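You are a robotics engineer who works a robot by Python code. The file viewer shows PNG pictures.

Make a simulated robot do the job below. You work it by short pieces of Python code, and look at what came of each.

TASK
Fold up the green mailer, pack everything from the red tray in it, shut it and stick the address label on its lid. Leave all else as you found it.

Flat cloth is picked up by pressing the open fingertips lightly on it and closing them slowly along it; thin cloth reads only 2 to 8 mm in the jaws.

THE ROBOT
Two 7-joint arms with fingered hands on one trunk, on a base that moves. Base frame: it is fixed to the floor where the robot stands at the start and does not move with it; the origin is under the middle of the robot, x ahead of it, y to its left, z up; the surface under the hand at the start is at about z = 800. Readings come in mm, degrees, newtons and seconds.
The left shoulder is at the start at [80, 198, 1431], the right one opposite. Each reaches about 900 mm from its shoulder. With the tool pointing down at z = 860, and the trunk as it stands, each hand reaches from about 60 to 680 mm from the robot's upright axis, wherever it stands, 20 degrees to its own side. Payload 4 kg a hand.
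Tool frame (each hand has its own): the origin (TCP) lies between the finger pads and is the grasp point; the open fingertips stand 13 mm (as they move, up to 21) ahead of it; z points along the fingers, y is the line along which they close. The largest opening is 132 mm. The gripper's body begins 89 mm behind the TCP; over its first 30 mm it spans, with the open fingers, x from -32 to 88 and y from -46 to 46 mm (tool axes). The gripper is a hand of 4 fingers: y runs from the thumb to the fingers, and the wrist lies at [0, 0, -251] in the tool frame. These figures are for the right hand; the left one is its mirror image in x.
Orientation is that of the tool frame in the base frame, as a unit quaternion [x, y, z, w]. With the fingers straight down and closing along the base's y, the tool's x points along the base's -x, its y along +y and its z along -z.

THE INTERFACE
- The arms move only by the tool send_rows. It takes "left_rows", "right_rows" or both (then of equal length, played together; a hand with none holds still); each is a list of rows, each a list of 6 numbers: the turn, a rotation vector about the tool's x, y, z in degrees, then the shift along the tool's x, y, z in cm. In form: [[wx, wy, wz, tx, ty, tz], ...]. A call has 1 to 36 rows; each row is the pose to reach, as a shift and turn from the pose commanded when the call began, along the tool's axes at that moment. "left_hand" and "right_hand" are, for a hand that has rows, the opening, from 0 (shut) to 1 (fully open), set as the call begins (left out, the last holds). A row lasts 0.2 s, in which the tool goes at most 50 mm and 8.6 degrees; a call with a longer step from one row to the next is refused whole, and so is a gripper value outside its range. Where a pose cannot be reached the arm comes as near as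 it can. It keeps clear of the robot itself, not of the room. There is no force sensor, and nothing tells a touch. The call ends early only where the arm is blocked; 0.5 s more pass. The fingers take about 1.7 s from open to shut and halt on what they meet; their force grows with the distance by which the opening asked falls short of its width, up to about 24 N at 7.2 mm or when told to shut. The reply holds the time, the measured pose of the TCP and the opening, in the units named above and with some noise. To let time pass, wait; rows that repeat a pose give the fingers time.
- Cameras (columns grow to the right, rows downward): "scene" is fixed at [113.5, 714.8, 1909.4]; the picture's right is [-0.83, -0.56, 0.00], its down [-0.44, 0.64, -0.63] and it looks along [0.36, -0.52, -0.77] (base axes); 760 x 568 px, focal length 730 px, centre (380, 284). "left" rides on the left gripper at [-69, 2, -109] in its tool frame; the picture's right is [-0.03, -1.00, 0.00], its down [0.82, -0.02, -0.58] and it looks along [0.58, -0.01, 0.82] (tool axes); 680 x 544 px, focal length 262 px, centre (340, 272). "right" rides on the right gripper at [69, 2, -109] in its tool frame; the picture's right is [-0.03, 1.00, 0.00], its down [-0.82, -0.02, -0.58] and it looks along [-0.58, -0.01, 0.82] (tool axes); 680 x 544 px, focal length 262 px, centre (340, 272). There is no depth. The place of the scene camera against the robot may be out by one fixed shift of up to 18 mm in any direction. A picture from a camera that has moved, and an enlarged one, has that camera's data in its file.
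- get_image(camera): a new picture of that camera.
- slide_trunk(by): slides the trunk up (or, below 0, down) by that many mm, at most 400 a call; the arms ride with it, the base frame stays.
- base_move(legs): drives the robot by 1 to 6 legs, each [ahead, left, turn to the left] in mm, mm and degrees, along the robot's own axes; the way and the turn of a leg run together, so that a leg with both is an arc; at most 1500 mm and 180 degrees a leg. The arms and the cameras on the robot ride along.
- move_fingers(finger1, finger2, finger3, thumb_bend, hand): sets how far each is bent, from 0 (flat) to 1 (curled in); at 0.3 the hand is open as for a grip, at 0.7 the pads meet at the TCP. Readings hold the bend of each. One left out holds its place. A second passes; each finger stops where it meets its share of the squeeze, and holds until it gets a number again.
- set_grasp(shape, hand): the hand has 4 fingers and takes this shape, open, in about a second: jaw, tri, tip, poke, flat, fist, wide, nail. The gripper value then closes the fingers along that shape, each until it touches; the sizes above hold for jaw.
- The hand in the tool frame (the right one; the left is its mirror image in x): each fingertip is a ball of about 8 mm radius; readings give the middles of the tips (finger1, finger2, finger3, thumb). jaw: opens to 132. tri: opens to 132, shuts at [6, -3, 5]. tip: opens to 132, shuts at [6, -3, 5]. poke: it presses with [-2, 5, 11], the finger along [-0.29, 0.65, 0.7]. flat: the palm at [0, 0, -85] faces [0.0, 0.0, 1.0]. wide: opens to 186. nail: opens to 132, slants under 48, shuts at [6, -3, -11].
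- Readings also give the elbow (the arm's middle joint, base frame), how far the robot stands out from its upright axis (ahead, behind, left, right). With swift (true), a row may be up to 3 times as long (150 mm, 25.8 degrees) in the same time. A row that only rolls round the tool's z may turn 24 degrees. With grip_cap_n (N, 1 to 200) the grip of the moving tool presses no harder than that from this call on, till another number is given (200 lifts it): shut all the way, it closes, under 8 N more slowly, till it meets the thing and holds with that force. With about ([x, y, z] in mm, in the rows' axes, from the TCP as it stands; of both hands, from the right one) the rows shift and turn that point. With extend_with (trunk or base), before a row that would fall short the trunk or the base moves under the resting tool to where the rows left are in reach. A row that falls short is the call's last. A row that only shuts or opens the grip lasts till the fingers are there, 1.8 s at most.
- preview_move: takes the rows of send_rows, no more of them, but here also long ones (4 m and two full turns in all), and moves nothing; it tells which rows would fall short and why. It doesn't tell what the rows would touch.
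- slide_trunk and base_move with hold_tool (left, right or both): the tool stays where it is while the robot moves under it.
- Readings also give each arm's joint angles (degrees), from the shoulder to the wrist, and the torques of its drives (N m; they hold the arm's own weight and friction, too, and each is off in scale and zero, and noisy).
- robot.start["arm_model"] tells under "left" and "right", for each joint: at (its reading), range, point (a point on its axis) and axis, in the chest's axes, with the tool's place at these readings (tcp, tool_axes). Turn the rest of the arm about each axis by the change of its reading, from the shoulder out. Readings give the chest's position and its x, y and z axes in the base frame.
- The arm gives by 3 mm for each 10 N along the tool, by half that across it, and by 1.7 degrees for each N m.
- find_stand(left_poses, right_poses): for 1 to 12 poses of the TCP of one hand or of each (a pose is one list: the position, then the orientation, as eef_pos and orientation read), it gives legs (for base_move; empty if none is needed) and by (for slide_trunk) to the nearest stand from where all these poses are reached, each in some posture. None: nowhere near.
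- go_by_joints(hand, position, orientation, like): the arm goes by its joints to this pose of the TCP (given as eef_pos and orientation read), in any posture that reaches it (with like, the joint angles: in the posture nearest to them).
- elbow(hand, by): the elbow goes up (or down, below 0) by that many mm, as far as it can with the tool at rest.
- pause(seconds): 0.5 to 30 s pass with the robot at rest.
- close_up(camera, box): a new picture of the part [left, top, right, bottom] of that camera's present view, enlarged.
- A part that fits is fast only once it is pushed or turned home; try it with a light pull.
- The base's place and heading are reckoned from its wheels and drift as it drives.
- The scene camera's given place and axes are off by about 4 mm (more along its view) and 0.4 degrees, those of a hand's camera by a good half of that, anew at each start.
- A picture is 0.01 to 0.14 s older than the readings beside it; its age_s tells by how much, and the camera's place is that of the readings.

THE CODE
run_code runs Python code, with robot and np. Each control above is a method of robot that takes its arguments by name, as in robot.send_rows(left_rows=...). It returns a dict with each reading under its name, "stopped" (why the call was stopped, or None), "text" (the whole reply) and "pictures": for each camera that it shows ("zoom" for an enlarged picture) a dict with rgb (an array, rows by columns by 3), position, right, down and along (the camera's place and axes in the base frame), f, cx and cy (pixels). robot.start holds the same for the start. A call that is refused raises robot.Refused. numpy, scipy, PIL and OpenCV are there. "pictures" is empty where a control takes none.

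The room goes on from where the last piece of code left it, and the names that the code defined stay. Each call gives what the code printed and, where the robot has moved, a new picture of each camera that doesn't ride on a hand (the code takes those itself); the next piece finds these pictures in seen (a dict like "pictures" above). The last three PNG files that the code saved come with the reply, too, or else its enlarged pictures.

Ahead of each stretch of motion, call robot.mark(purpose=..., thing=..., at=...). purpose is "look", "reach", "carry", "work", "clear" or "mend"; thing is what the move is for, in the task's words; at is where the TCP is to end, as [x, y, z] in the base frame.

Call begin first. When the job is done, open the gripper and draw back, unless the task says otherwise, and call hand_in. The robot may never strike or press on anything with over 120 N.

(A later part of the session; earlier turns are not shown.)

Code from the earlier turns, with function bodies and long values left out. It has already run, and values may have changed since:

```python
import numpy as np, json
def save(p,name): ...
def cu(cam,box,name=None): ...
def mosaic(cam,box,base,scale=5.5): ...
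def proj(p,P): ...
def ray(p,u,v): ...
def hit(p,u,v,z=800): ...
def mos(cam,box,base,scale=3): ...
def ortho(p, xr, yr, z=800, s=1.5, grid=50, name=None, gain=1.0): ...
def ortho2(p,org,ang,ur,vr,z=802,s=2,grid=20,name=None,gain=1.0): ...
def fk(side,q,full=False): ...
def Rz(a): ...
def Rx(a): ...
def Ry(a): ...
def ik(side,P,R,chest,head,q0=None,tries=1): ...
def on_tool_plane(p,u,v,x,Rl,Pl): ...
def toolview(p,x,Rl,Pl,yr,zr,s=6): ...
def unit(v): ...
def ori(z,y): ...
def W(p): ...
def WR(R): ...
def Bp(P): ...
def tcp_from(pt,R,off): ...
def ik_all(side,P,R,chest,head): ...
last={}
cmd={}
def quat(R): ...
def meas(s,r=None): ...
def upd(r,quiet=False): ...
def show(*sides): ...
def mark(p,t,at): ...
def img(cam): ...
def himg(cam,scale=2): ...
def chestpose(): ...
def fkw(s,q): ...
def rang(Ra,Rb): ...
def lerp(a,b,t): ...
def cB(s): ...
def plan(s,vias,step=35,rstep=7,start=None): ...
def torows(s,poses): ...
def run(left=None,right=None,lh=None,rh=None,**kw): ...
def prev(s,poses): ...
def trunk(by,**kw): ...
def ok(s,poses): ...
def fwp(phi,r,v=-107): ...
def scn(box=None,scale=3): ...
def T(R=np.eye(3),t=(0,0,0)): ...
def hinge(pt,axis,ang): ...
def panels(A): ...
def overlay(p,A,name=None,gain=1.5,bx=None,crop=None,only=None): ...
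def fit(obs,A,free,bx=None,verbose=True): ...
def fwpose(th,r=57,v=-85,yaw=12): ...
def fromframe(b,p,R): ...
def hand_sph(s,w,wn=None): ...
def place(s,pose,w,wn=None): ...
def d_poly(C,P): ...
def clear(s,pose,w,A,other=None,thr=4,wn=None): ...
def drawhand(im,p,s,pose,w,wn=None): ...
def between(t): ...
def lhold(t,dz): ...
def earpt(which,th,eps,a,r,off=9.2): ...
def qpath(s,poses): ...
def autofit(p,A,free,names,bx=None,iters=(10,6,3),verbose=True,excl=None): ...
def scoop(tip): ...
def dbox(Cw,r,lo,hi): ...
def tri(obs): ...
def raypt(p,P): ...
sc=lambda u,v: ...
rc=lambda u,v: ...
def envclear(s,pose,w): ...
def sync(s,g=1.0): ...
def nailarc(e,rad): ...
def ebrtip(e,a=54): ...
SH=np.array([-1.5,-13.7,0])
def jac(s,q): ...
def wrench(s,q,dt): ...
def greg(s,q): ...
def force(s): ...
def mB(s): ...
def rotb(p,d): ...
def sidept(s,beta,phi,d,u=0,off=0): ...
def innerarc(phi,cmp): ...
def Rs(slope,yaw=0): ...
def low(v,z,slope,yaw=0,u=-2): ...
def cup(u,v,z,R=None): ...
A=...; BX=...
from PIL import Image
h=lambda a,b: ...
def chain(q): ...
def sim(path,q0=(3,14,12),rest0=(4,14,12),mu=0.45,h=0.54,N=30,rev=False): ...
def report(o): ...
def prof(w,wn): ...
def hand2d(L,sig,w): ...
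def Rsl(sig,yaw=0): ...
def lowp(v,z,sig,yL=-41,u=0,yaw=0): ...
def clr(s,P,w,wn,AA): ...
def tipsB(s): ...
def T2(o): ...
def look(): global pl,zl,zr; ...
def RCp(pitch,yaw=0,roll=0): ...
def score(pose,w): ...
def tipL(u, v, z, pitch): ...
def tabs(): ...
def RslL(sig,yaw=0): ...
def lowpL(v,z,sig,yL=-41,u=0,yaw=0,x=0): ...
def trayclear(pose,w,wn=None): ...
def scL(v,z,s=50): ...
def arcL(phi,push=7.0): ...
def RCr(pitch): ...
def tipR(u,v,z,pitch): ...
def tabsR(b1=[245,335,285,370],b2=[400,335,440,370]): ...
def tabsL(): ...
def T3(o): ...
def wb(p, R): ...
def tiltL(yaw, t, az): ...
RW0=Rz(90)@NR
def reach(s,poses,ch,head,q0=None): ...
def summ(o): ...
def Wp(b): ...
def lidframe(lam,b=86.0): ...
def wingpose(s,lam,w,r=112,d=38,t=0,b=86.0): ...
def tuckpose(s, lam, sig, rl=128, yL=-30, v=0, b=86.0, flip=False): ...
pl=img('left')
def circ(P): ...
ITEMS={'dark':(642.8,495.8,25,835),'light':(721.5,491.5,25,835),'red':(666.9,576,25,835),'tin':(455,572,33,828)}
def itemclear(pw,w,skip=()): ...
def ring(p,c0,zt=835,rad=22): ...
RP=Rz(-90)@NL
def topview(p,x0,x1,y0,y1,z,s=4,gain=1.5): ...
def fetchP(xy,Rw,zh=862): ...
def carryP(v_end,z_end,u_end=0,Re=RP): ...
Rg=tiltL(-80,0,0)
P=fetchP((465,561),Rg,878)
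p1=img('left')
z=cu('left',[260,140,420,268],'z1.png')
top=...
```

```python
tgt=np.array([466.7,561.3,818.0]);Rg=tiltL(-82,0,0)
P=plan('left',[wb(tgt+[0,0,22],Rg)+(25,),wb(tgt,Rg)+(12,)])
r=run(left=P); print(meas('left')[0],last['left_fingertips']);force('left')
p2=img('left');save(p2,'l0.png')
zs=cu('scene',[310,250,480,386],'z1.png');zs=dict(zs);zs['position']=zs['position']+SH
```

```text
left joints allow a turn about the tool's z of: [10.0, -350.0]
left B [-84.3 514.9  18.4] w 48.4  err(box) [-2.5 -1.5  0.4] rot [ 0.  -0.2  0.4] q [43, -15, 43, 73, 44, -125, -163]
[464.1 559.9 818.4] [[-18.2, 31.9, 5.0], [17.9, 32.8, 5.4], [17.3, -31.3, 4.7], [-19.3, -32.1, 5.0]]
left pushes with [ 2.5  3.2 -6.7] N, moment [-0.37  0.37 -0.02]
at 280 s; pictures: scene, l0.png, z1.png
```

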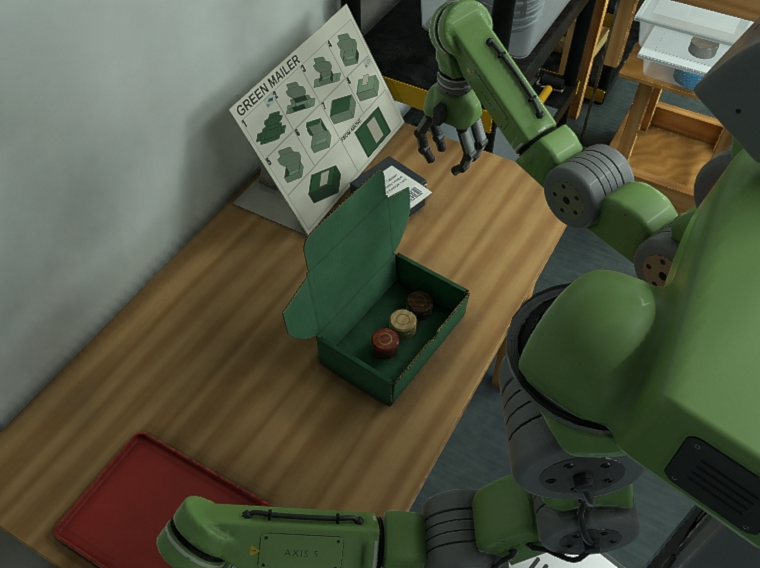

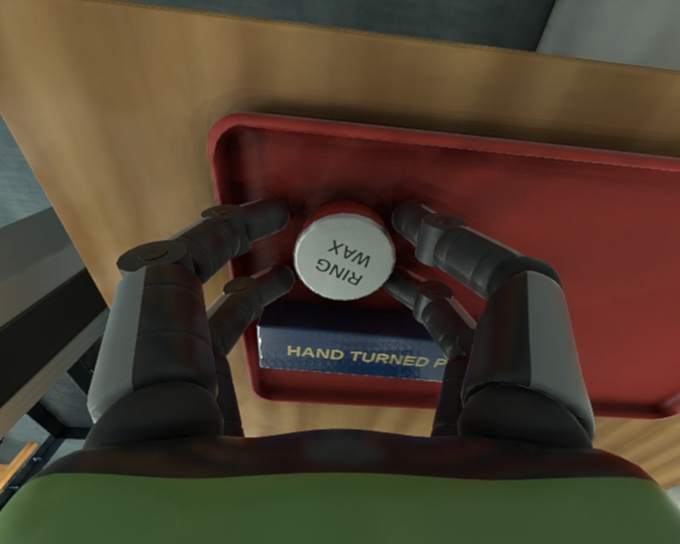

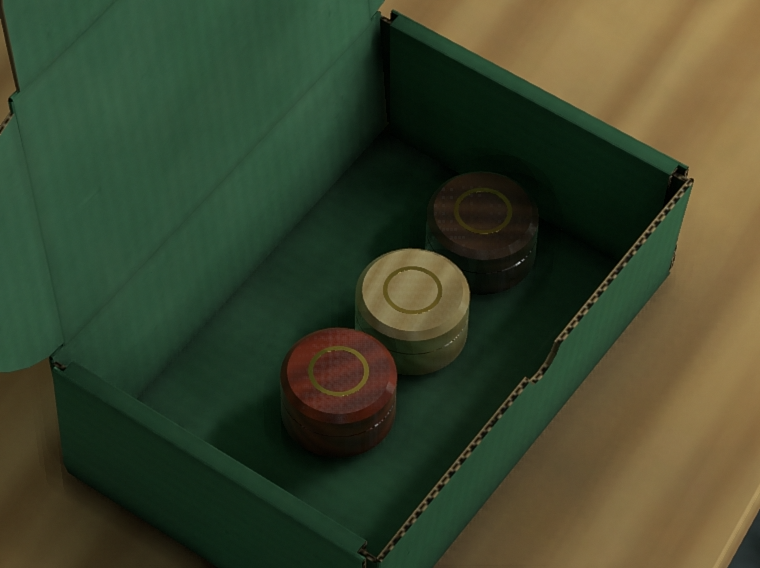

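```python
print('red',Bp(hit(zs,338,371,837.3)))
r=run(left=[cB('left')],lh=0,grip_cap_n=12)
print(last['left_fingertips'],last['left_width'],meas('left')[0])
p2b=img('left');save(p2b,'l1.png')
P=carryP(78,70,u_end=-15)
print(len(P),ok('left',P),[c for q in P for c in clear('left',q,33,A,thr=6)])
if 25<last['left_width']<42:
    mark('carry','wax tin into the green mailer',W(np.array([-14,79,18.])))
    r=run(left=P)
    p3=img('left');overlay(p3,A,'l0.png',gain=1.2)
    print(last['left_fingertips'])
```

```text
red [-1.07916841e-02  3.10450056e+01  3.73000000e+01]
left joints allow a turn about the tool's z of: [10.0, -350.0]
left B [-83.7 513.8  18.1] w 31.4  err(box) [-1.9 -2.7  0.1] rot [ 0.  -0.2  0.4] q [43, -15, 43, 73, 44, -125, -163]
[[-17.9, 21.9, 3.5], [17.2, 22.3, 4.1], [18.0, -21.8, 4.4], [-18.6, -19.8, 3.7]] 31.4 [464.7 558.7 818.1]
15 every row is in reach []
left joints allow a turn about the tool's z of: [70.0, -290.0]
left B [-14.9  77.2  70.6] w 29.6  err(box) [ 0.1 -0.8  0.6] rot [-0.2 -0.3  0.1] q [-24, -11, 59, 54, 45, -126, -105]
[[-17.6, 21.1, 3.9], [17.2, 22.3, 4.1], [18.7, -20.1, 3.6], [-18.6, -19.8, 3.7]]
at 285 s; pictures: scene, l1.png, l0.png
```

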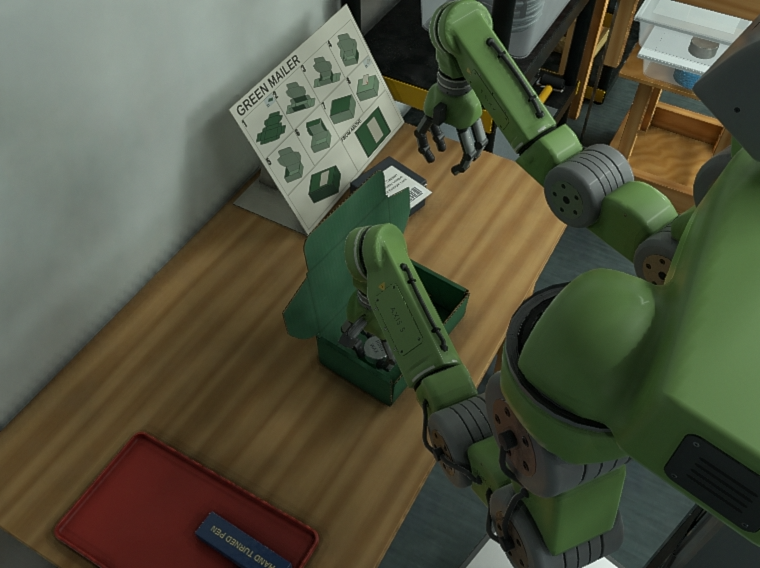

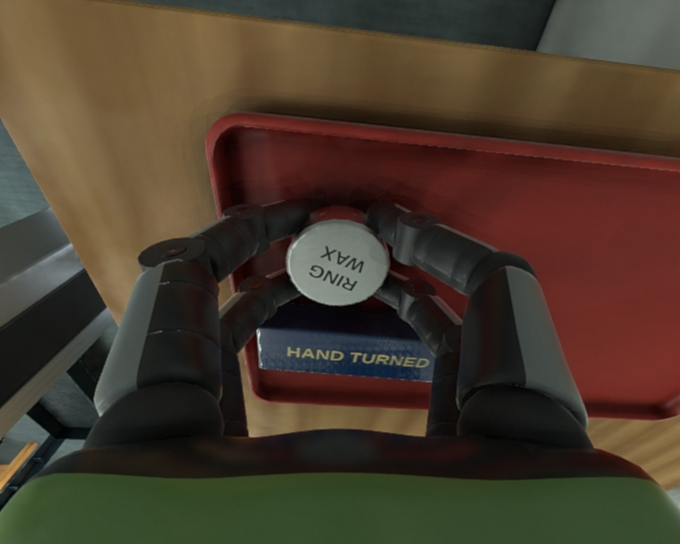

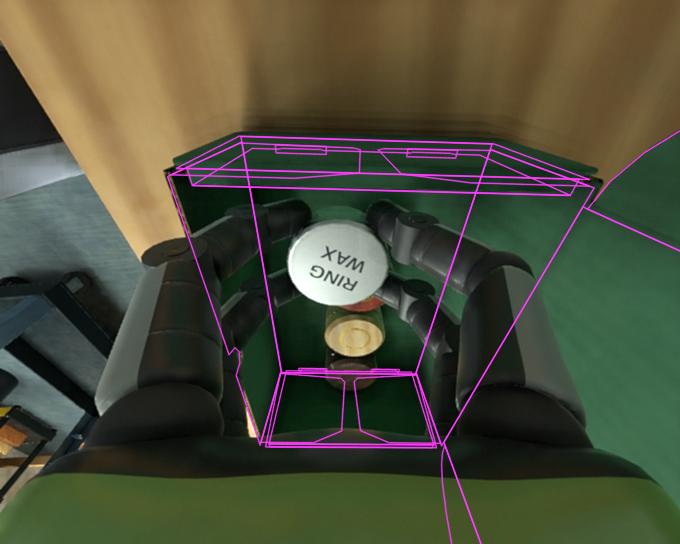

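```python
P=plan('left',[(np.array([-15,80,40]),RP,26),(np.array([-15,80,17.4]),RP,12)])
r=run(left=P);force('left')
p4=img('left');save(p4,'l0.png')
ITEMS.pop('tin')
# pen case from the close views
Image.fromarray(np.hstack([topview(p2,400,600,440,560,824,4),topview(p1,400,600,440,560,824,4),topview(pl,400,600,440,560,824,4)])).save('t.png')
```

```text
left joints allow a turn about the tool's z of: [60.0, -290.0]
left B [-13.8  79.2  17.1] w 29.5  err(box) [ 1.2 -0.8 -0.3] rot [-0.1 -0.2  0.1] q [-24, -8, 50, 53, 39, -116, -111]
left pushes with [0.9 0.6 0.6] N, moment [-0.11 -0.09  0.01]
at 287 s; pictures: scene, l0.png, t.png
```

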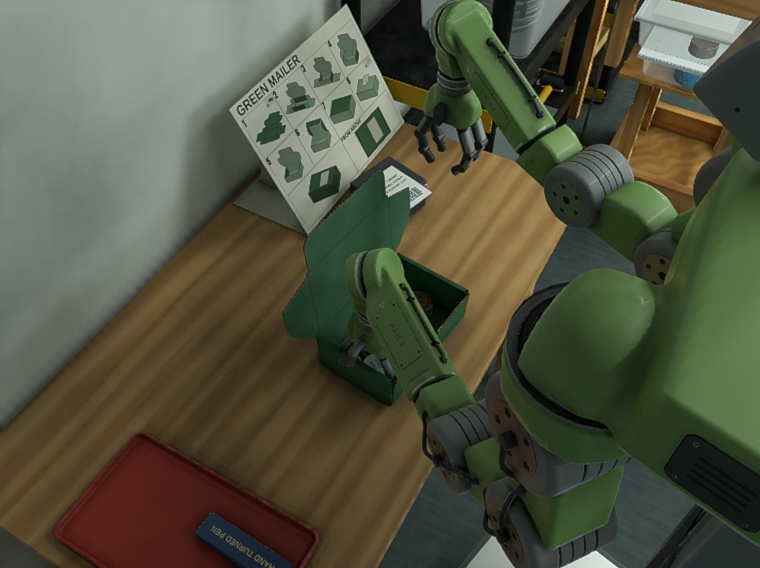

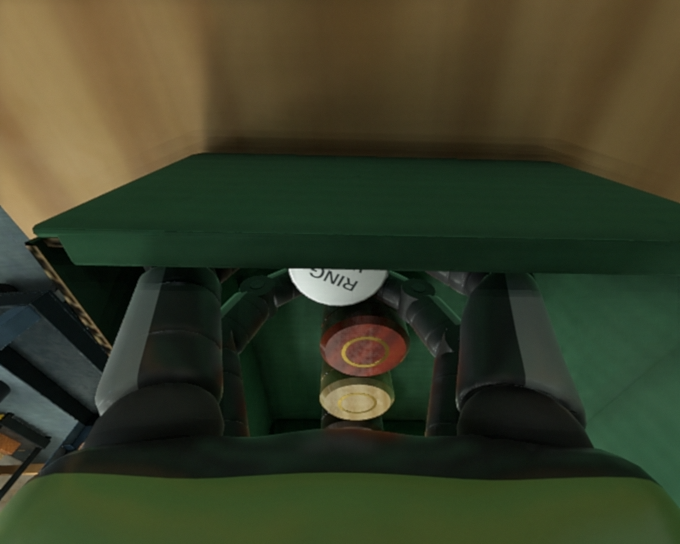

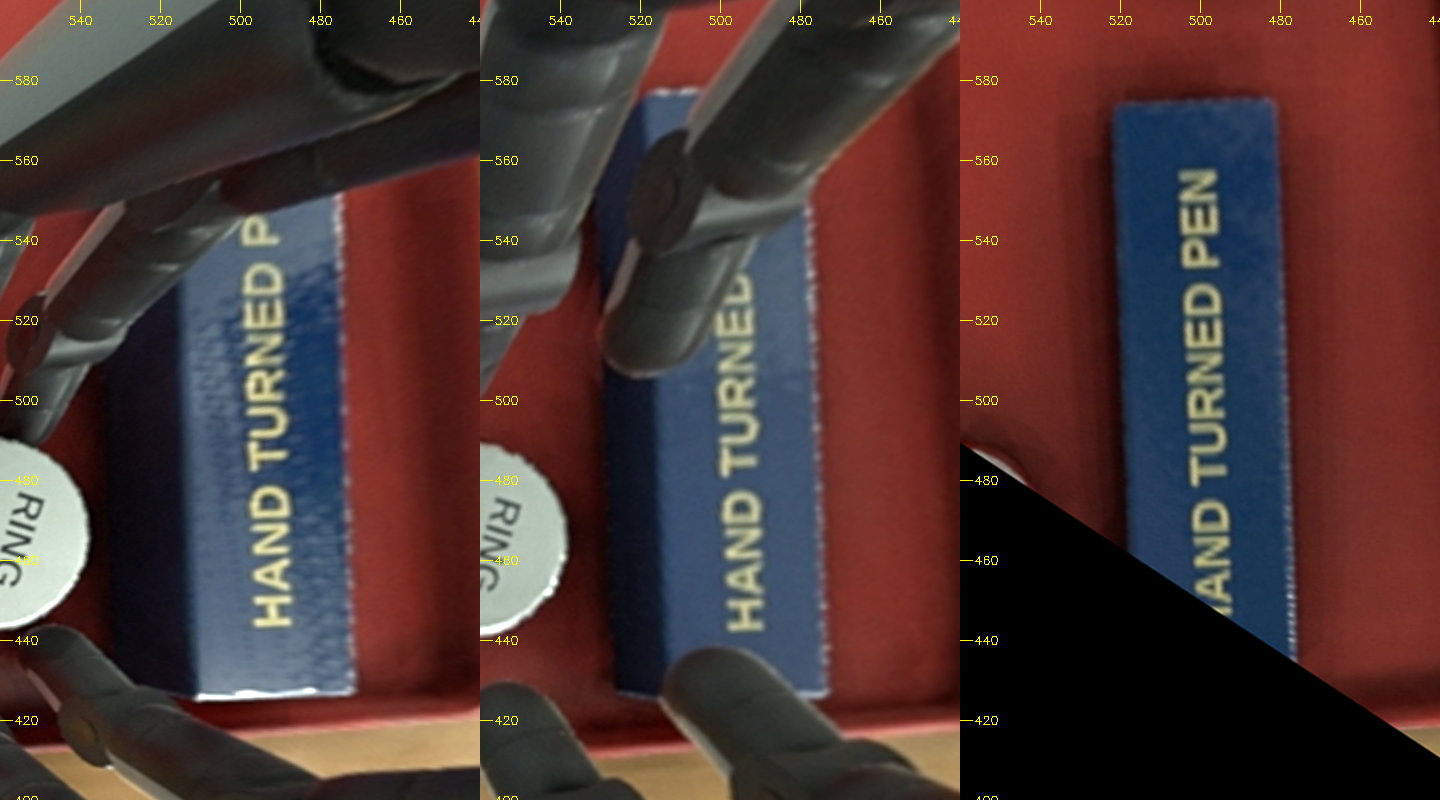

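```python
Rg=tiltL(2.3,0,0)
p0,R0=cB('left');pe,Re=wb([502.5,497.5,858],Rg);L=lambda t:lerp((p0,R0),(p0,Re),t)[1]
P=plan('left',[(p0+[0,0,25],R0,20),(np.array([-14,81,92]),R0,35),(np.array([-16,115,110]),L(0.05),40),(np.array([-25,230,112]),L(0.42),45),(np.array([pe[0]+3,pe[1]-35,90]),L(0.97),45),(pe,Re,25)],rstep=8)
print(len(P),ok('left',P),qpath('left',P)[-1],[c for q in P for c in clear('left',q,44,A,thr=4)])
mark('clear','wax tin in the mailer',W(cB('left')[0]))
r=run(left=[cB('left')]+P[:3],lh=43/186)
mark('reach','pen case in the red tray',[501.5,497.5,821])
r=run(left=P[3:],lh=58/186)
p1=img('left');save(p1,'l0.png')
print(meas('left')[0],cmd['left'][0])
Image.fromarray(np.hstack([topview(p1,400,600,440,560,827,4)])).save('t.png')
```

```text
17 every row is in reach (0, [32, -26, 69, 56, 42, -123, -69]) []
left joints allow a turn about the tool's z of: [80.0, -280.0]
left B [-15.9  87.7  95.1] w 41.2  err(box) [-1.4 -1.3 -1.1] rot [ 0.  -0.3  0.2] q [-23, -14, 64, 54, 48, -132, -102]
left joints allow a turn about the tool's z of: [110.0, -250.0]
left B [-44.2 454.1  57. ] w 57.4  err(box) [-0.7 -0.  -1. ] rot [ 0.2 -0.2  0.3] q [32, -27, 71, 55, 42, -122, -69]
[501.8 497.5 857. ] [502.5 497.5 858. ]
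at 293 s; pictures: scene, l0.png, t.png
```

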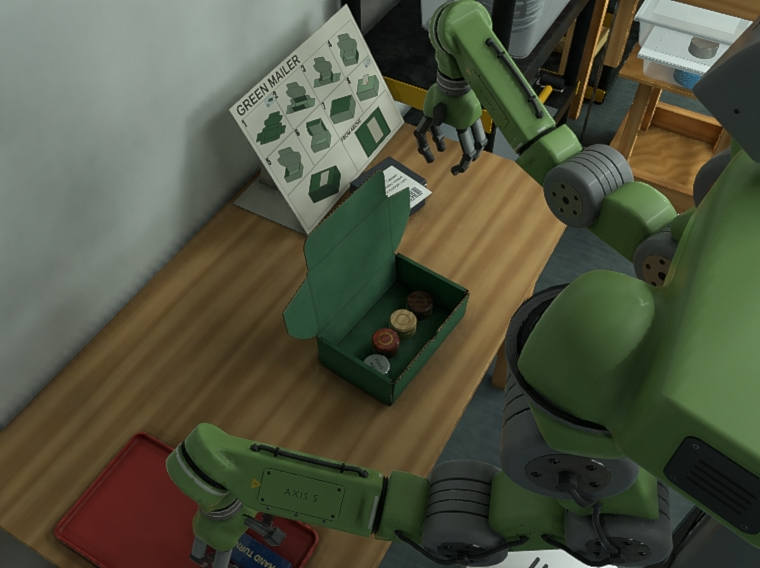

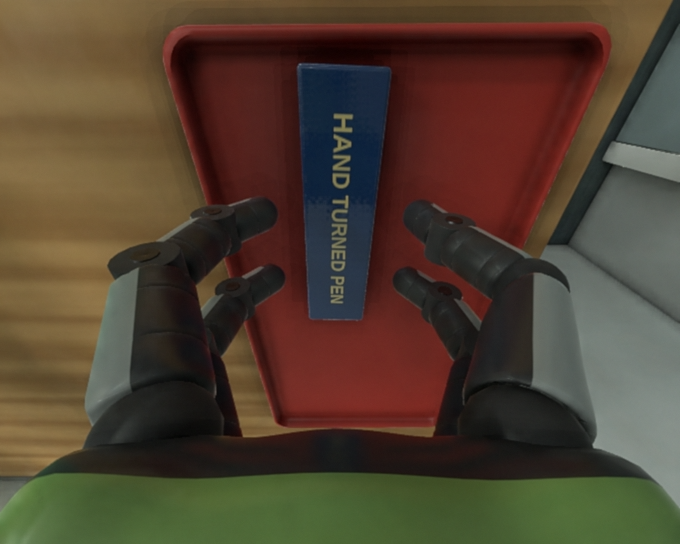

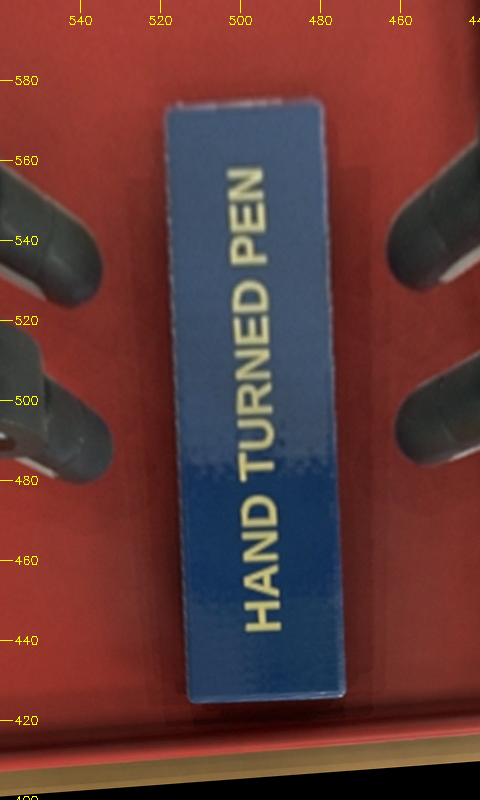

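```python
tgt=np.array([501.5,496.8,821.3])
r=run(left=plan('left',[wb(tgt,Rg)+(18,)])); print(meas('left')[0])
r=run(left=[cB('left')],lh=0,grip_cap_n=15)
print(last['left_fingertips'],last['left_width'],meas('left')[0]);zg=meas('left')[0][2]
p0,R0=cB('left');L=lambda t:lerp((p0,R0),(p0,RP),t)[1]
P=plan('left',[(p0+[0,0,32],R0,16),(np.array([-40,420,95]),L(0.12),35),(np.array([-15,240,118]),L(0.85),45),(np.array([0,130,118]),RP,45),(np.array([0,-10,114]),RP,45),(np.array([0,-22,102]),RP,25)],rstep=8)
print(len(P),ok('left',P),[c for q in P for c in clear('left',q,40,A,thr=8)])
if 32<last['left_width']<46:
    mark('carry','pen case into the green mailer',W(np.array([0,-22,55.])))
    r=run(left=P)
    p3=img('left');overlay(p3,A,'l0.png',gain=1.2)
    print(last['left_fingertips'])
```

```text
left joints allow a turn about the tool's z of: [100.0, -250.0]
left B [-46.5 452.3  21.5] w 57.4  err(box) [-2.  -1.1  0.2] rot [ 0.2 -0.2  0.3] q [32, -25, 65, 54, 38, -115, -73]
[499.5 495.8 821.5]
left joints allow a turn about the tool's z of: [100.0, -250.0]
left B [-46.1 452.4  21. ] w 33.2  err(box) [-1.6 -1.  -0.3] rot [ 0.2 -0.2  0.3] q [32, -25, 65, 54, 38, -115, -73]
[[-18.1, 26.4, 5.0], [18.0, 26.2, 4.1], [18.2, -24.0, 5.0], [-18.9, -23.6, 5.0]] 33.2 [499.9 495.9 821. ]
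19 every row is in reach []
left joints allow a turn about the tool's z of: [80.0, -280.0]
left B [  2.4 -23.1 101.5] w 33.4  err(box) [ 2.4 -1.1 -0.5] rot [ 0.1 -0.6  0.6] q [-33, 7, 57, 37, 43, -124, -97]
[[-18.1, 26.4, 5.0], [17.8, 24.7, 4.8], [18.2, -24.0, 5.0], [-18.9, -23.6, 5.0]]
at 300 s; pictures: scene, l0.png
```

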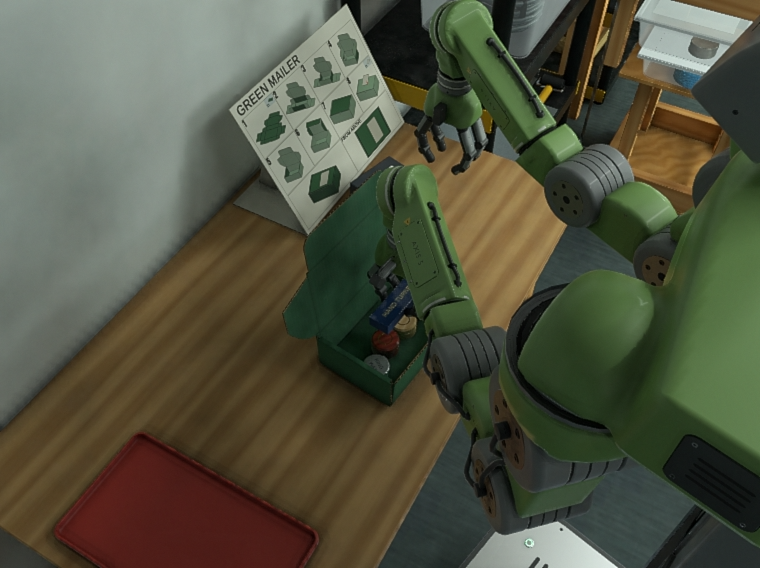

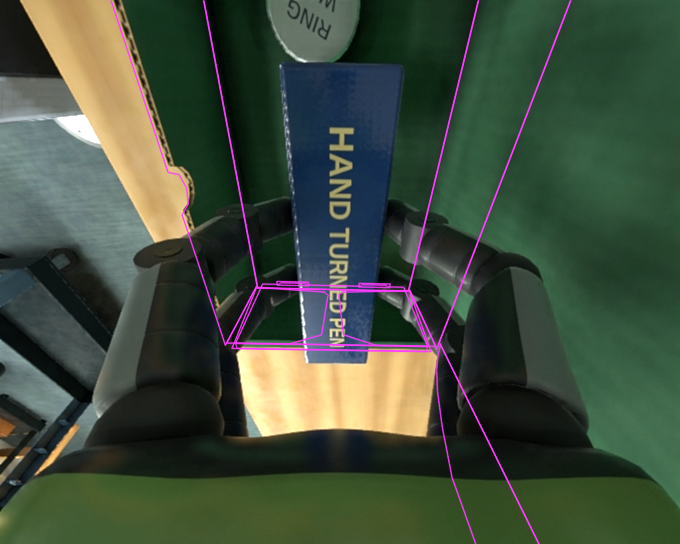

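```python
P=plan('left',[(np.array([-1.5,-21,70]),RP,20),(np.array([-1.5,-21,54.8]),RP,9)])
r=run(left=P);force('left')
p4=img('left');save(p4,'l0.png')
```

```text
left joints allow a turn about the tool's z of: [70.0, -280.0]
left B [  0.3 -21.9  53.8] w 33.4  err(box) [ 1.8 -0.9 -1. ] rot [ 0.1 -0.6  0.6] q [-33, 8, 50, 37, 38, -116, -102]
left pushes with [ 5.2 -3.8 -0.4] N, moment [ 0.93  0.96 -0.04]
at 301 s; pictures: scene, l0.png
```

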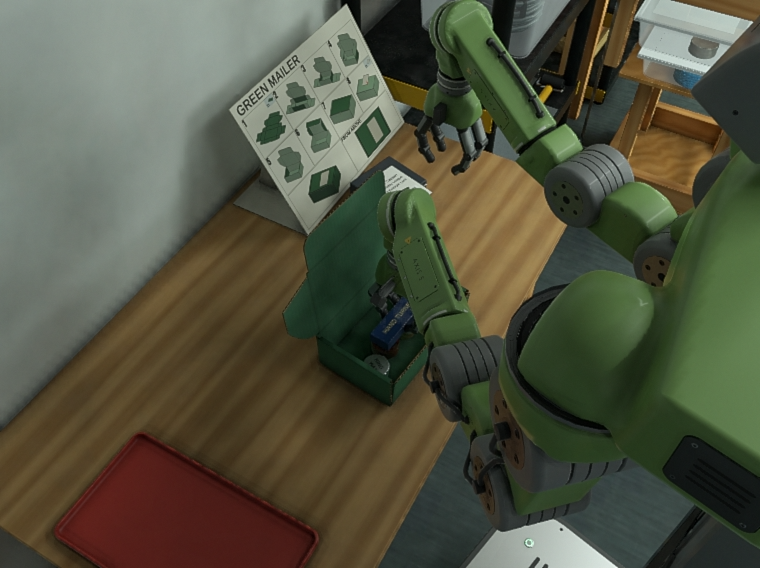

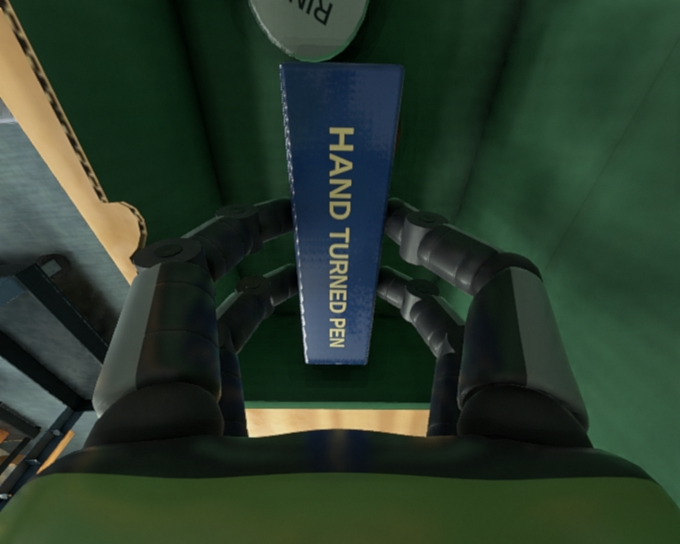

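```python
T_=6
def wingseq(s,lam0=-4,lam1=48,w1=94,t=T_):
    a=[wingpose(s,lam0,w,t=t) for w in np.linspace(0,w1,13)[1:]]
    b=[wingpose(s,l,w1,t=t) for l in np.linspace(lam0,lam1,10)[1:]]
    return a,b
p0,R0=cB('left')
apL=wingpose('left',-4,0,r=168,t=T_);apR=wingpose('right',-4,0,r=168,t=T_)
PL=plan('left',[(p0+[0,0,45],R0,25),(np.array([0,20,150]),R0,45),(np.array([15,125,232]),lerp((p0,R0),apL,.7)[1],45),(np.array([55,150,248]),apL[1],35),apL+(25,)])
PR=plan('right',[apR+(10,)])
print(len(PL),len(PR))
Ad=dict(A)
for s,P0 in (('left',PL),('right',PR)):
    g=wingpose(s,-4,0,t=T_);a,b=wingseq(s)
    PP=P0+[g]+a+b
    print(s,ok(s,PP));q=qpath(s,PP);print(q[len(P0)],q[len(P0)+12],q[-1])
    print([c for x in P0 for c in clear(s,x,48 if s=='left' else 36,A,thr=8)],clear(s,g,36,A,thr=8))
    for x,w in zip(a[2::3],np.linspace(0,94,13)[3::3]): print(w,clear(s,x,2,dict(A,wl=w,wr=w),thr=6))
    for x,l in zip(b[2::3],np.linspace(-4,48,10)[3::3]): print(l,clear(s,x,2,dict(A,wl=94,wr=94,lid=l+4),thr=10))
```

```text
10 10
left every row is in reach
(0, [-7, 10, 67, 31, 64, -143, -107]) (0, [-17, -4, 88, 21, 46, -131, -15]) (0, [-44, -56, 69, 80, -26, -72, -4])
[] []
23.5 ['f3tip-wl -1']
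47.0 ['f3tip-wl -1']
70.5 ['f3tip-wl -0']
94.0 ['f2tip-wl -0']
13.333333333333332 ['f2tip-lid 10', 'f3tip-wl -0']
30.666666666666664 ['f2tip-lid 10', 'f3tip-wl -0']
48.0 ['f2tip-lid 10', 'f3tip-wl -0']
right right hand would fall short: row 25, 26, 27, 28, 29, 30, 31, 32 (row 25: the arm would meet the other arm; short by 10.0 mm and 5.0 degrees; another posture of the arm re
(0, [2, 23, 50, 36, 67, -150, -124]) (0, [-6, -1, 79, 31, 51, -137, -35]) (0, [-5, -54, 50, 100, 14, -49, -75])
[] []
23.5 ['f3tip-wr -1']
47.0 ['f3tip-wr -1']
70.5 ['f3tip-wr -0']
94.0 ['f2tip-wr -0']
13.333333333333332 ['f2tip-lid 10', 'f3tip-wr -0']
30.666666666666664 ['f2tip-lid 10', 'f3tip-wr -0']
48.0 ['f2tip-lid 10', 'f3tip-wr -0']
at 301 s; pictures: scene
```

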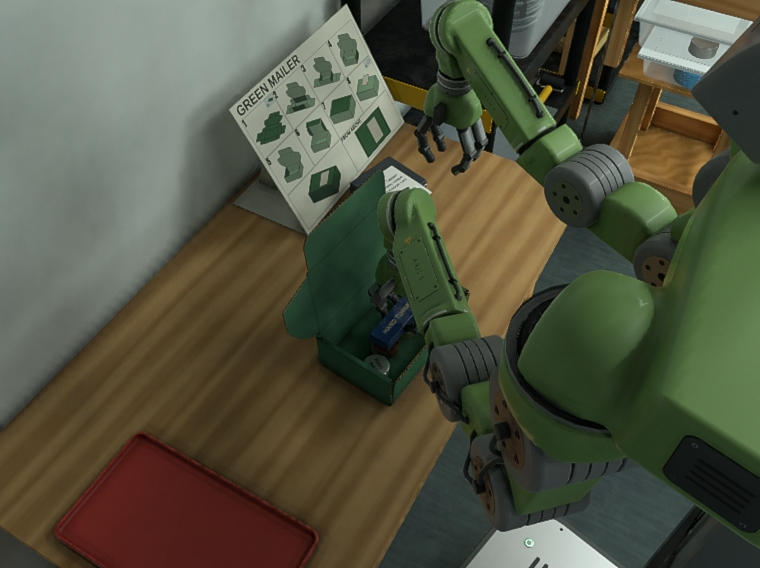

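```python
def ok2(Pl,Pr):
    k=max(1,int(np.ceil(len(Pl)/36)))
    t=robot.preview_move(left_rows=torows('left',Pl[::-1][::k][::-1]),right_rows=torows('right',Pr[::-1][::k][::-1]))['text']
    return t[:500]
S={}
for s,P0 in (('left',PL),('right',PR)):
    g=wingpose(s,-4,0,t=T_);a,b=wingseq(s);S[s]=P0+[g]+a+b+[wingpose(s,48,94,r=170,t=T_)]
print(ok2(S['left'],S['right']))
def tuckP(lam,tau,a,tilt,w=44,v=0,b=86.,side='left'):
    # front row's tip centre on the tuck's outer face, a mm from the crease; hand leans tilt degrees to the front
    H,er,en=lidframe(lam,b);E=H+150.8*er;ps=np.radians(lam+tau)
    tip=E+a*np.array([-np.sin(ps),0,np.cos(ps)])+9.1*np.array([np.cos(ps),0,np.sin(ps)])+[0,v,0]
    R=Ry(-tilt)@(RP if side=='left' else RW0)
    y=R[:,1]*np.sign(R[0,1])   # toward the back
    return (tip+(w/2+8)*y-5*R[:,2],R)
print(RP,tuckP(48,0,60,10)[1])
for lam,tau,a,tilt in [(48,0,62,5),(48,20,61,10),(48,40,59,18),(48,60,56,26),(48,80,52,32),(48,105,45,38),(57,105,45,42),(66,103,45,46)]:
    x=tuckP(lam,tau,a,tilt)
    print(lam,tau,x[0].round(),clear('left',x,44,dict(A,wl=90,wr=90,lid=lam+4,tuck=tau),thr=12),qpath('left',[x]))
```

```text
every row is in reach
left fingertips at the last pose, as now bent (base frame): [[456.0, 125.0, 945.0], [477.0, 128.0, 974.0], [477.0, 177.0, 972.0], [455.0, 175.0, 942.0]]
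right fingertips at the last pose, as now bent (base frame): [[451.0, -36.0, 946.0], [472.0, -39.0, 975.0], [467.0, -91.0, 972.0], [446.0, -87.0, 943.0]]
[[ 2.22044605e-16 -1.00000000e+00  0.00000000e+00]
 [-1.00000000e+00 -2.22044605e-16  0.00000000e+00]
 [ 0.00000000e+00  0.00000000e+00 -1.00000000e+00]] [[ 2.18671248e-16 -9.84807753e-01  1.73648178e-01]
 [-1.00000000e+00 -2.22044605e-16  0.00000000e+00]
 [ 3.85576410e-17 -1.73648178e-01 -9.84807753e-01]]
48 0 [-40.   0. 233.] ['f1tip-tuck 0'] [(0, [-36, -11, 93, 32, 53, -143, -82])]
48 20 [-54.   0. 219.] ['f1tip-tuck 0'] [(0, [-39, -18, 89, 46, 47, -141, -82])]
48 40 [-61.   0. 203.] ['f1tip-tuck 0'] [(0, [-44, -23, 79, 63, 37, -136, -84])]
48 60 [-61.   0. 186.] ['thtip-lid 9', 'f1tip-tuck 0'] [(0, [-48, -24, 68, 75, 25, -128, -88])]
48 80 [-53.   0. 173.] ['thtip-lid -1', 'thtip-tuck -1'] [(0, [-50, -24, 62, 79, 14, -120, -91])]
48 105 [-37.   0. 164.] ['thtip-lid 4', 'f1tip-tuck -0'] [(0, [-51, -24, 58, 81, 5, -111, -94])]
57 105 [-48.   0. 142.] ['thtip-lid 3', 'f1tip-tuck -0'] [(0, [-54, -27, 54, 82, -3, -104, -92])]
66 103 [-55.   0. 120.] ['thtip-lid 2', 'f1tip-tuck -0'] [(0, [-57, -28, 51, 81, -10, -99, -89])]
at 301 s; pictures: scene
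```

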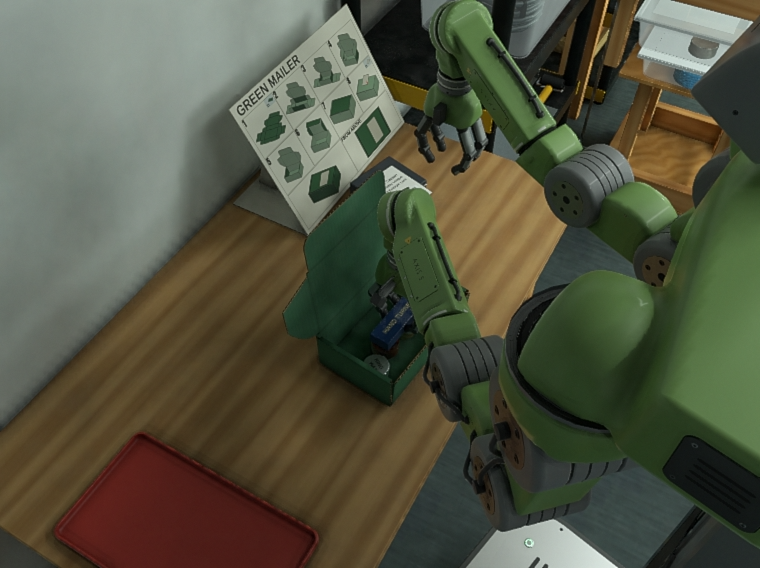

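```python
mark('clear','pen case in the mailer',W(cB('left')[0]))
r=run(left=[cB('left')]+PL[:2],lh=52/186)
mark('reach','side wings of the mailer lid',W(wingpose('left',-4,0,t=T_)[0]))
PR=plan('right',[apR+(11,)],rstep=0.9);PR=([cB('right')]*(len(PL)-2-len(PR))+PR) if len(PR)<len(PL)-2 else PR
print(len(PL)-2,len(PR))
r=run(left=PL[2:],right=PR,lh=36/186,grip_cap_n=14)
pL=img('left');pR=img('right')
Image.fromarray(np.hstack([overlay(pL,A,gain=1.2),overlay(pR,A,gain=1.2)])).save('t.png')
zs=cu('scene',[250,150,520,420]);zs=dict(zs);zs['position']=zs['position']+SH;overlay(zs,A,'z1.png',gain=1.5)
```

```text
left joints allow a turn about the tool's z of: [80.0, -280.0]
left B [ -0.7 -19.9 101.2] w 50.7  err(box) [ 0.8 -0.2 -0.2] rot [ 0.  -0.6  0.6] q [-33, 6, 58, 37, 43, -124, -97]
8 9
left joints allow a turn about the tool's z of: [80.0, -280.0]
right joints allow a turn about the tool's z of: [300.0, -60.0]
left B [ 93.1 148.8 244.4] w 34.5  err(box) [-1.2  0.3  0.4] rot [ 0.1 -0.4  0.3] q [-7, 12, 75, 24, 69, -150, -101]
right B [  94.5 -149.3  244.6] w 36.6  err(box) [ 0.2 -0.8  0.6] rot [-0.1 -0.2  0.2] q [2, 25, 59, 27, 73, -156, -118]
at 306 s; pictures: scene, t.png, z1.png
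```

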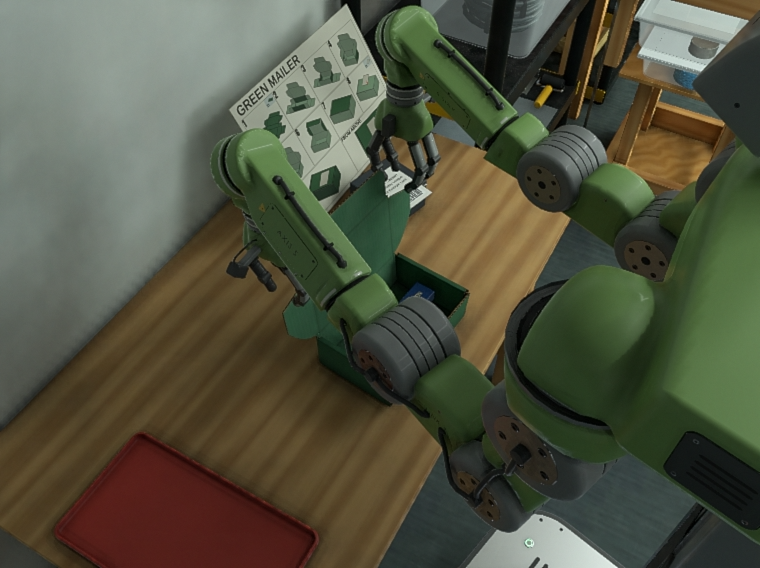

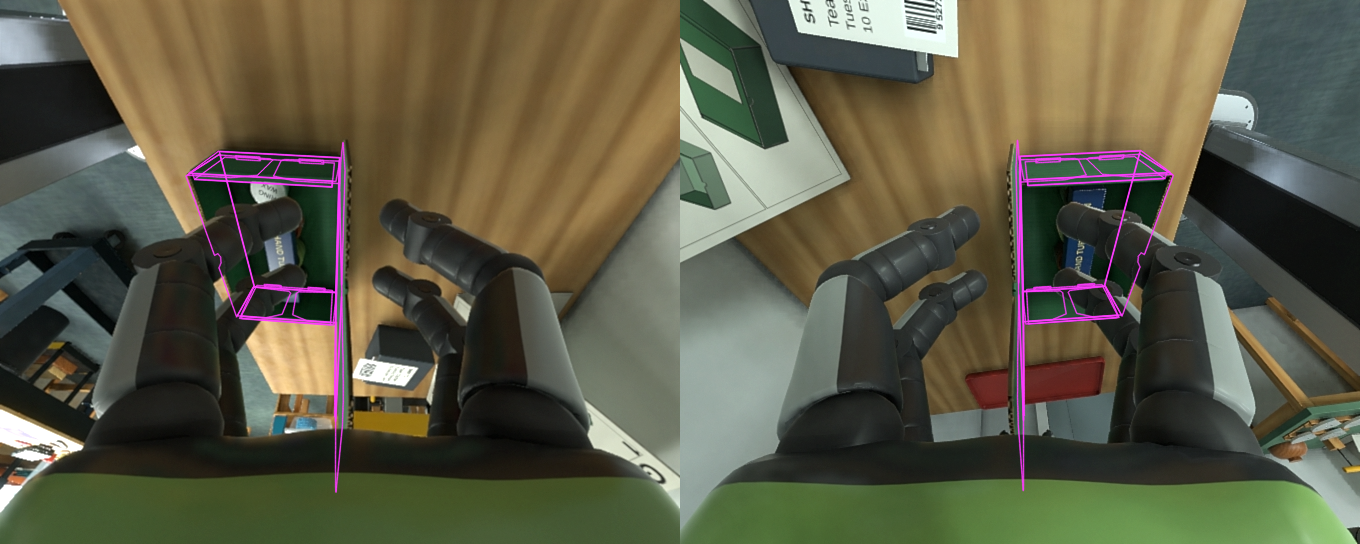

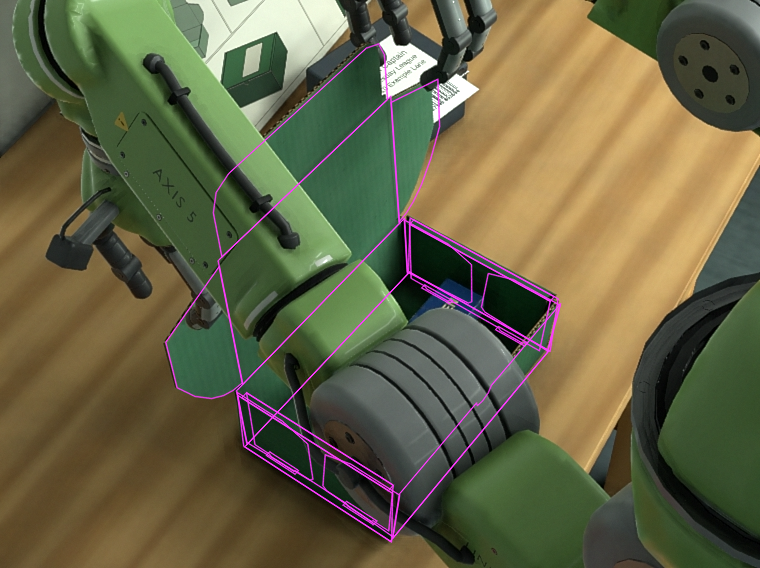

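```python
zL=cu('left',[180,120,380,280]);zR=cu('right',[300,120,500,280])
overlay(zL,A,'l0.png',gain=1.6);overlay(zR,A,'l1.png',gain=1.6)
Image.fromarray(np.hstack([np.clip(zL['rgb']*1.8,0,255).astype(np.uint8),np.clip(zR['rgb']*1.8,0,255).astype(np.uint8)])).save('t.png')
```

```text
at 306 s; pictures: l0.png, l1.png, t.png
```

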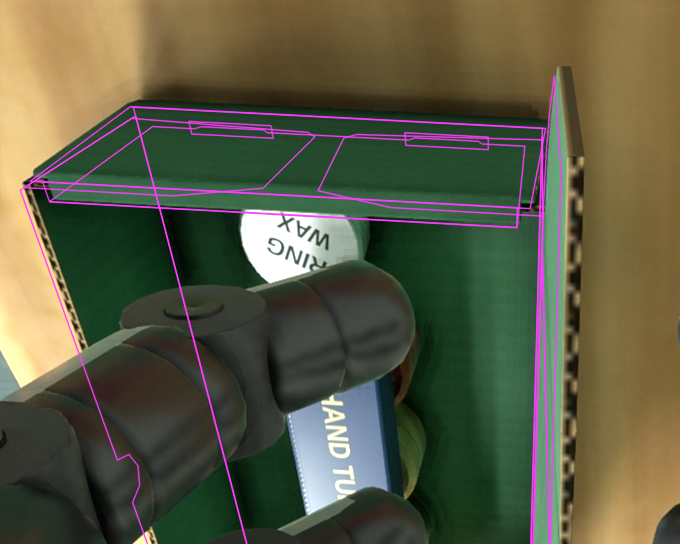

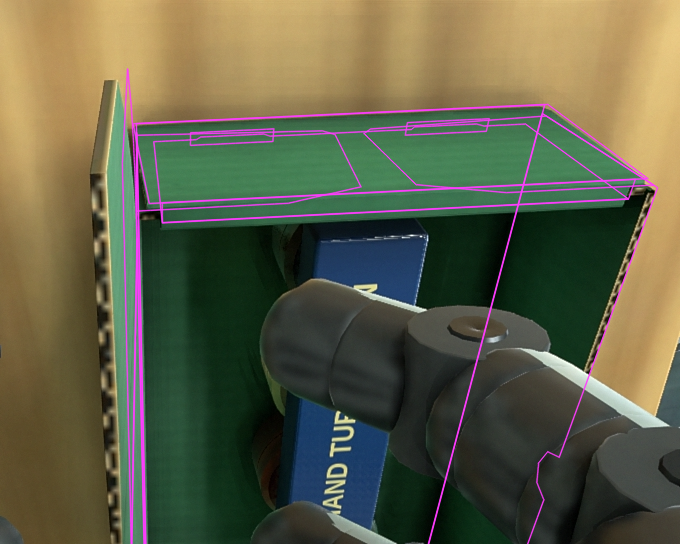

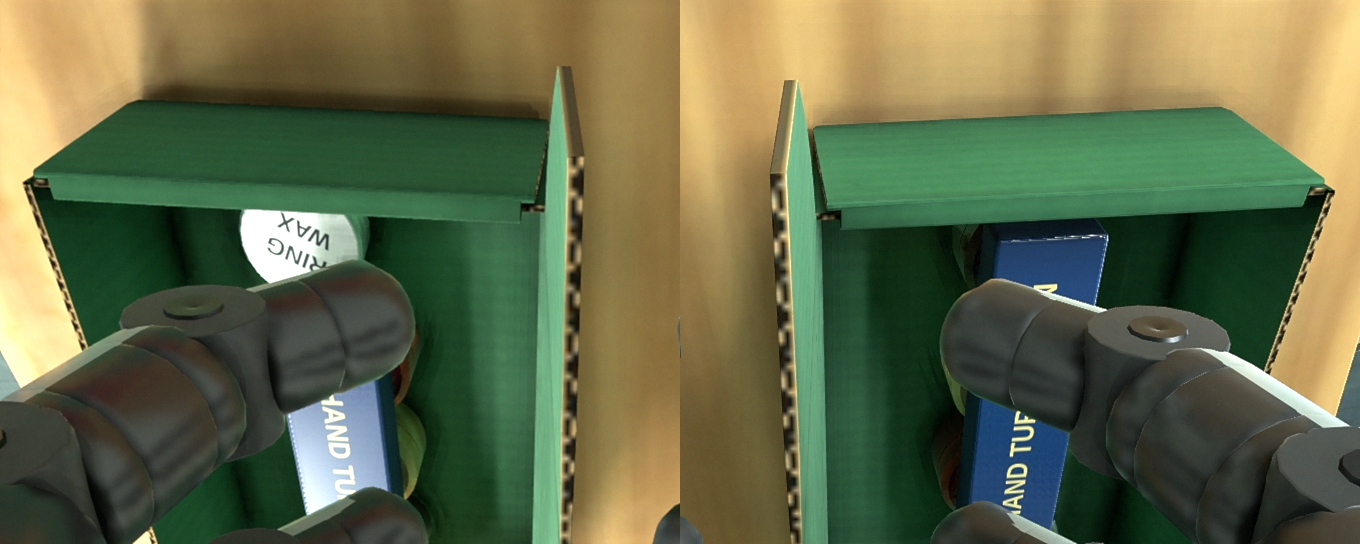

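```python
oL=[(zL,'wl',5,(564,67)),(zL,'wl',6,(576,158)),(zL,'f',2,(27,183)),(zL,'sl',3,(38,175)),(zL,'tl',2,(521,221)),(zL,'tl',3,(56,198))]
oR=[(zR,'wr',5,(111,81)),(zR,'wr',6,(98,176)),(zR,'f',8,(651,190)),(zR,'sr',3,(641,181)),(zR,'tr',2,(162,227)),(zR,'tr',3,(623,204))]
print(len(panels(A)['f']))
fit(oL,A,['x','y','lid']);fit(oR,A,['x','y','lid']);A2,B2=fit(oL+oR,A,['x','y','a','lid','f'])
print(BX)
```

```text
9
{'x': 530.6, 'y': 44.0, 'lid': -0.4} res [ 0.3 -0.2 -0.1  0.2 -0.5  0.4 -0.7  0.1  1.   0.2 -0.3 -0.6]
{'x': 529.5, 'y': 43.4, 'lid': -1.9} res [ 0.6 -0.8 -0.3 -0.5  0.4  0.7  0.5  0.7 -1.1  0.1  0.  -0.1]
{'x': 529.9, 'y': 43.7, 'a': -2.1, 'lid': -1.3, 'f': 86.3} res [ 0.3  0.   0.7  0.4 -0.5  0.8 -1.3  0.6  0.1  0.4 -0.9 -0.1  0.7 -0.4
  0.5 -0.1 -0.6  0.8  0.   0.8 -1.7  0.5 -0.4  0. ]
{'c': array([528.239871  ,  42.06620602, 800.        ]), 'a': np.float64(-2.241397088453025)}
at 306 s; pictures: none, as the robot has not moved
```

```python
A=A2;BX['c']=B2['c'];BX['a']=B2['a']
LAM0=-5.3
OFF={'left':np.array([1.2,0,0]),'right':np.array([0,0.6,0])}
def wp(s,lam,w,**k):
    p,R=wingpose(s,lam,w,t=T_,**k);return (p+OFF[s],R)
r=run(left=plan('left',[wp('left',LAM0,0)+(20,)]),right=plan('right',[wp('right',LAM0,0)+(20,)]))
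r=run(left=[cB('left')],right=[cB('right')],lh=0,rh=0,grip_cap_n=14)
print(tipsB('left'),tipsB('right'))
pL=img('left');pR=img('right')
Image.fromarray(np.hstack([overlay(pL,A,gain=1.2),overlay(pR,A,gain=1.2)])).save('t.png')
```

```text
left joints allow a turn about the tool's z of: [80.0, -290.0]
right joints allow a turn about the tool's z of: [310.0, -60.0]
left B [ 92.9 148.7 187.1] w 34.5  err(box) [-1.2  0.2 -0.8] rot [ 0.2 -0.5  0.2] q [-7, 12, 65, 30, 64, -143, -108]
right B [  92.  -149.7  187.4] w 36.6  err(box) [-0.9 -1.8 -0.5] rot [-0.4  0.2  0.1] q [1, 25, 52, 28, 62, -144, -129]
left joints allow a turn about the tool's z of: [80.0, -290.0]
right joints allow a turn about the tool's z of: [310.0, -60.0]
left B [ 92.3 150.  188.3] w 0.1  err(box) [-1.8  1.5  0.4] rot [ 0.2 -0.5  0. ] q [-7, 12, 65, 30, 64, -143, -108]
right B [  92.4 -149.7  187.5] w 0.0  err(box) [-0.5 -1.8 -0.4] rot [-0.4  0.  -0.1] q [1, 25, 52, 28, 62, -144, -129]
[[ 83.2 167.1 182.6]
 [ 84.1 131.5 186. ]
 [ 96.5 131.3 184.5]
 [ 95.  168.5 181.2]] [[  84.2 -167.6  181.5]
 [  84.5 -131.3  184.8]
 [  98.2 -131.5  183.9]
 [  97.2 -167.6  179.3]]
at 310 s; pictures: scene, t.png
```

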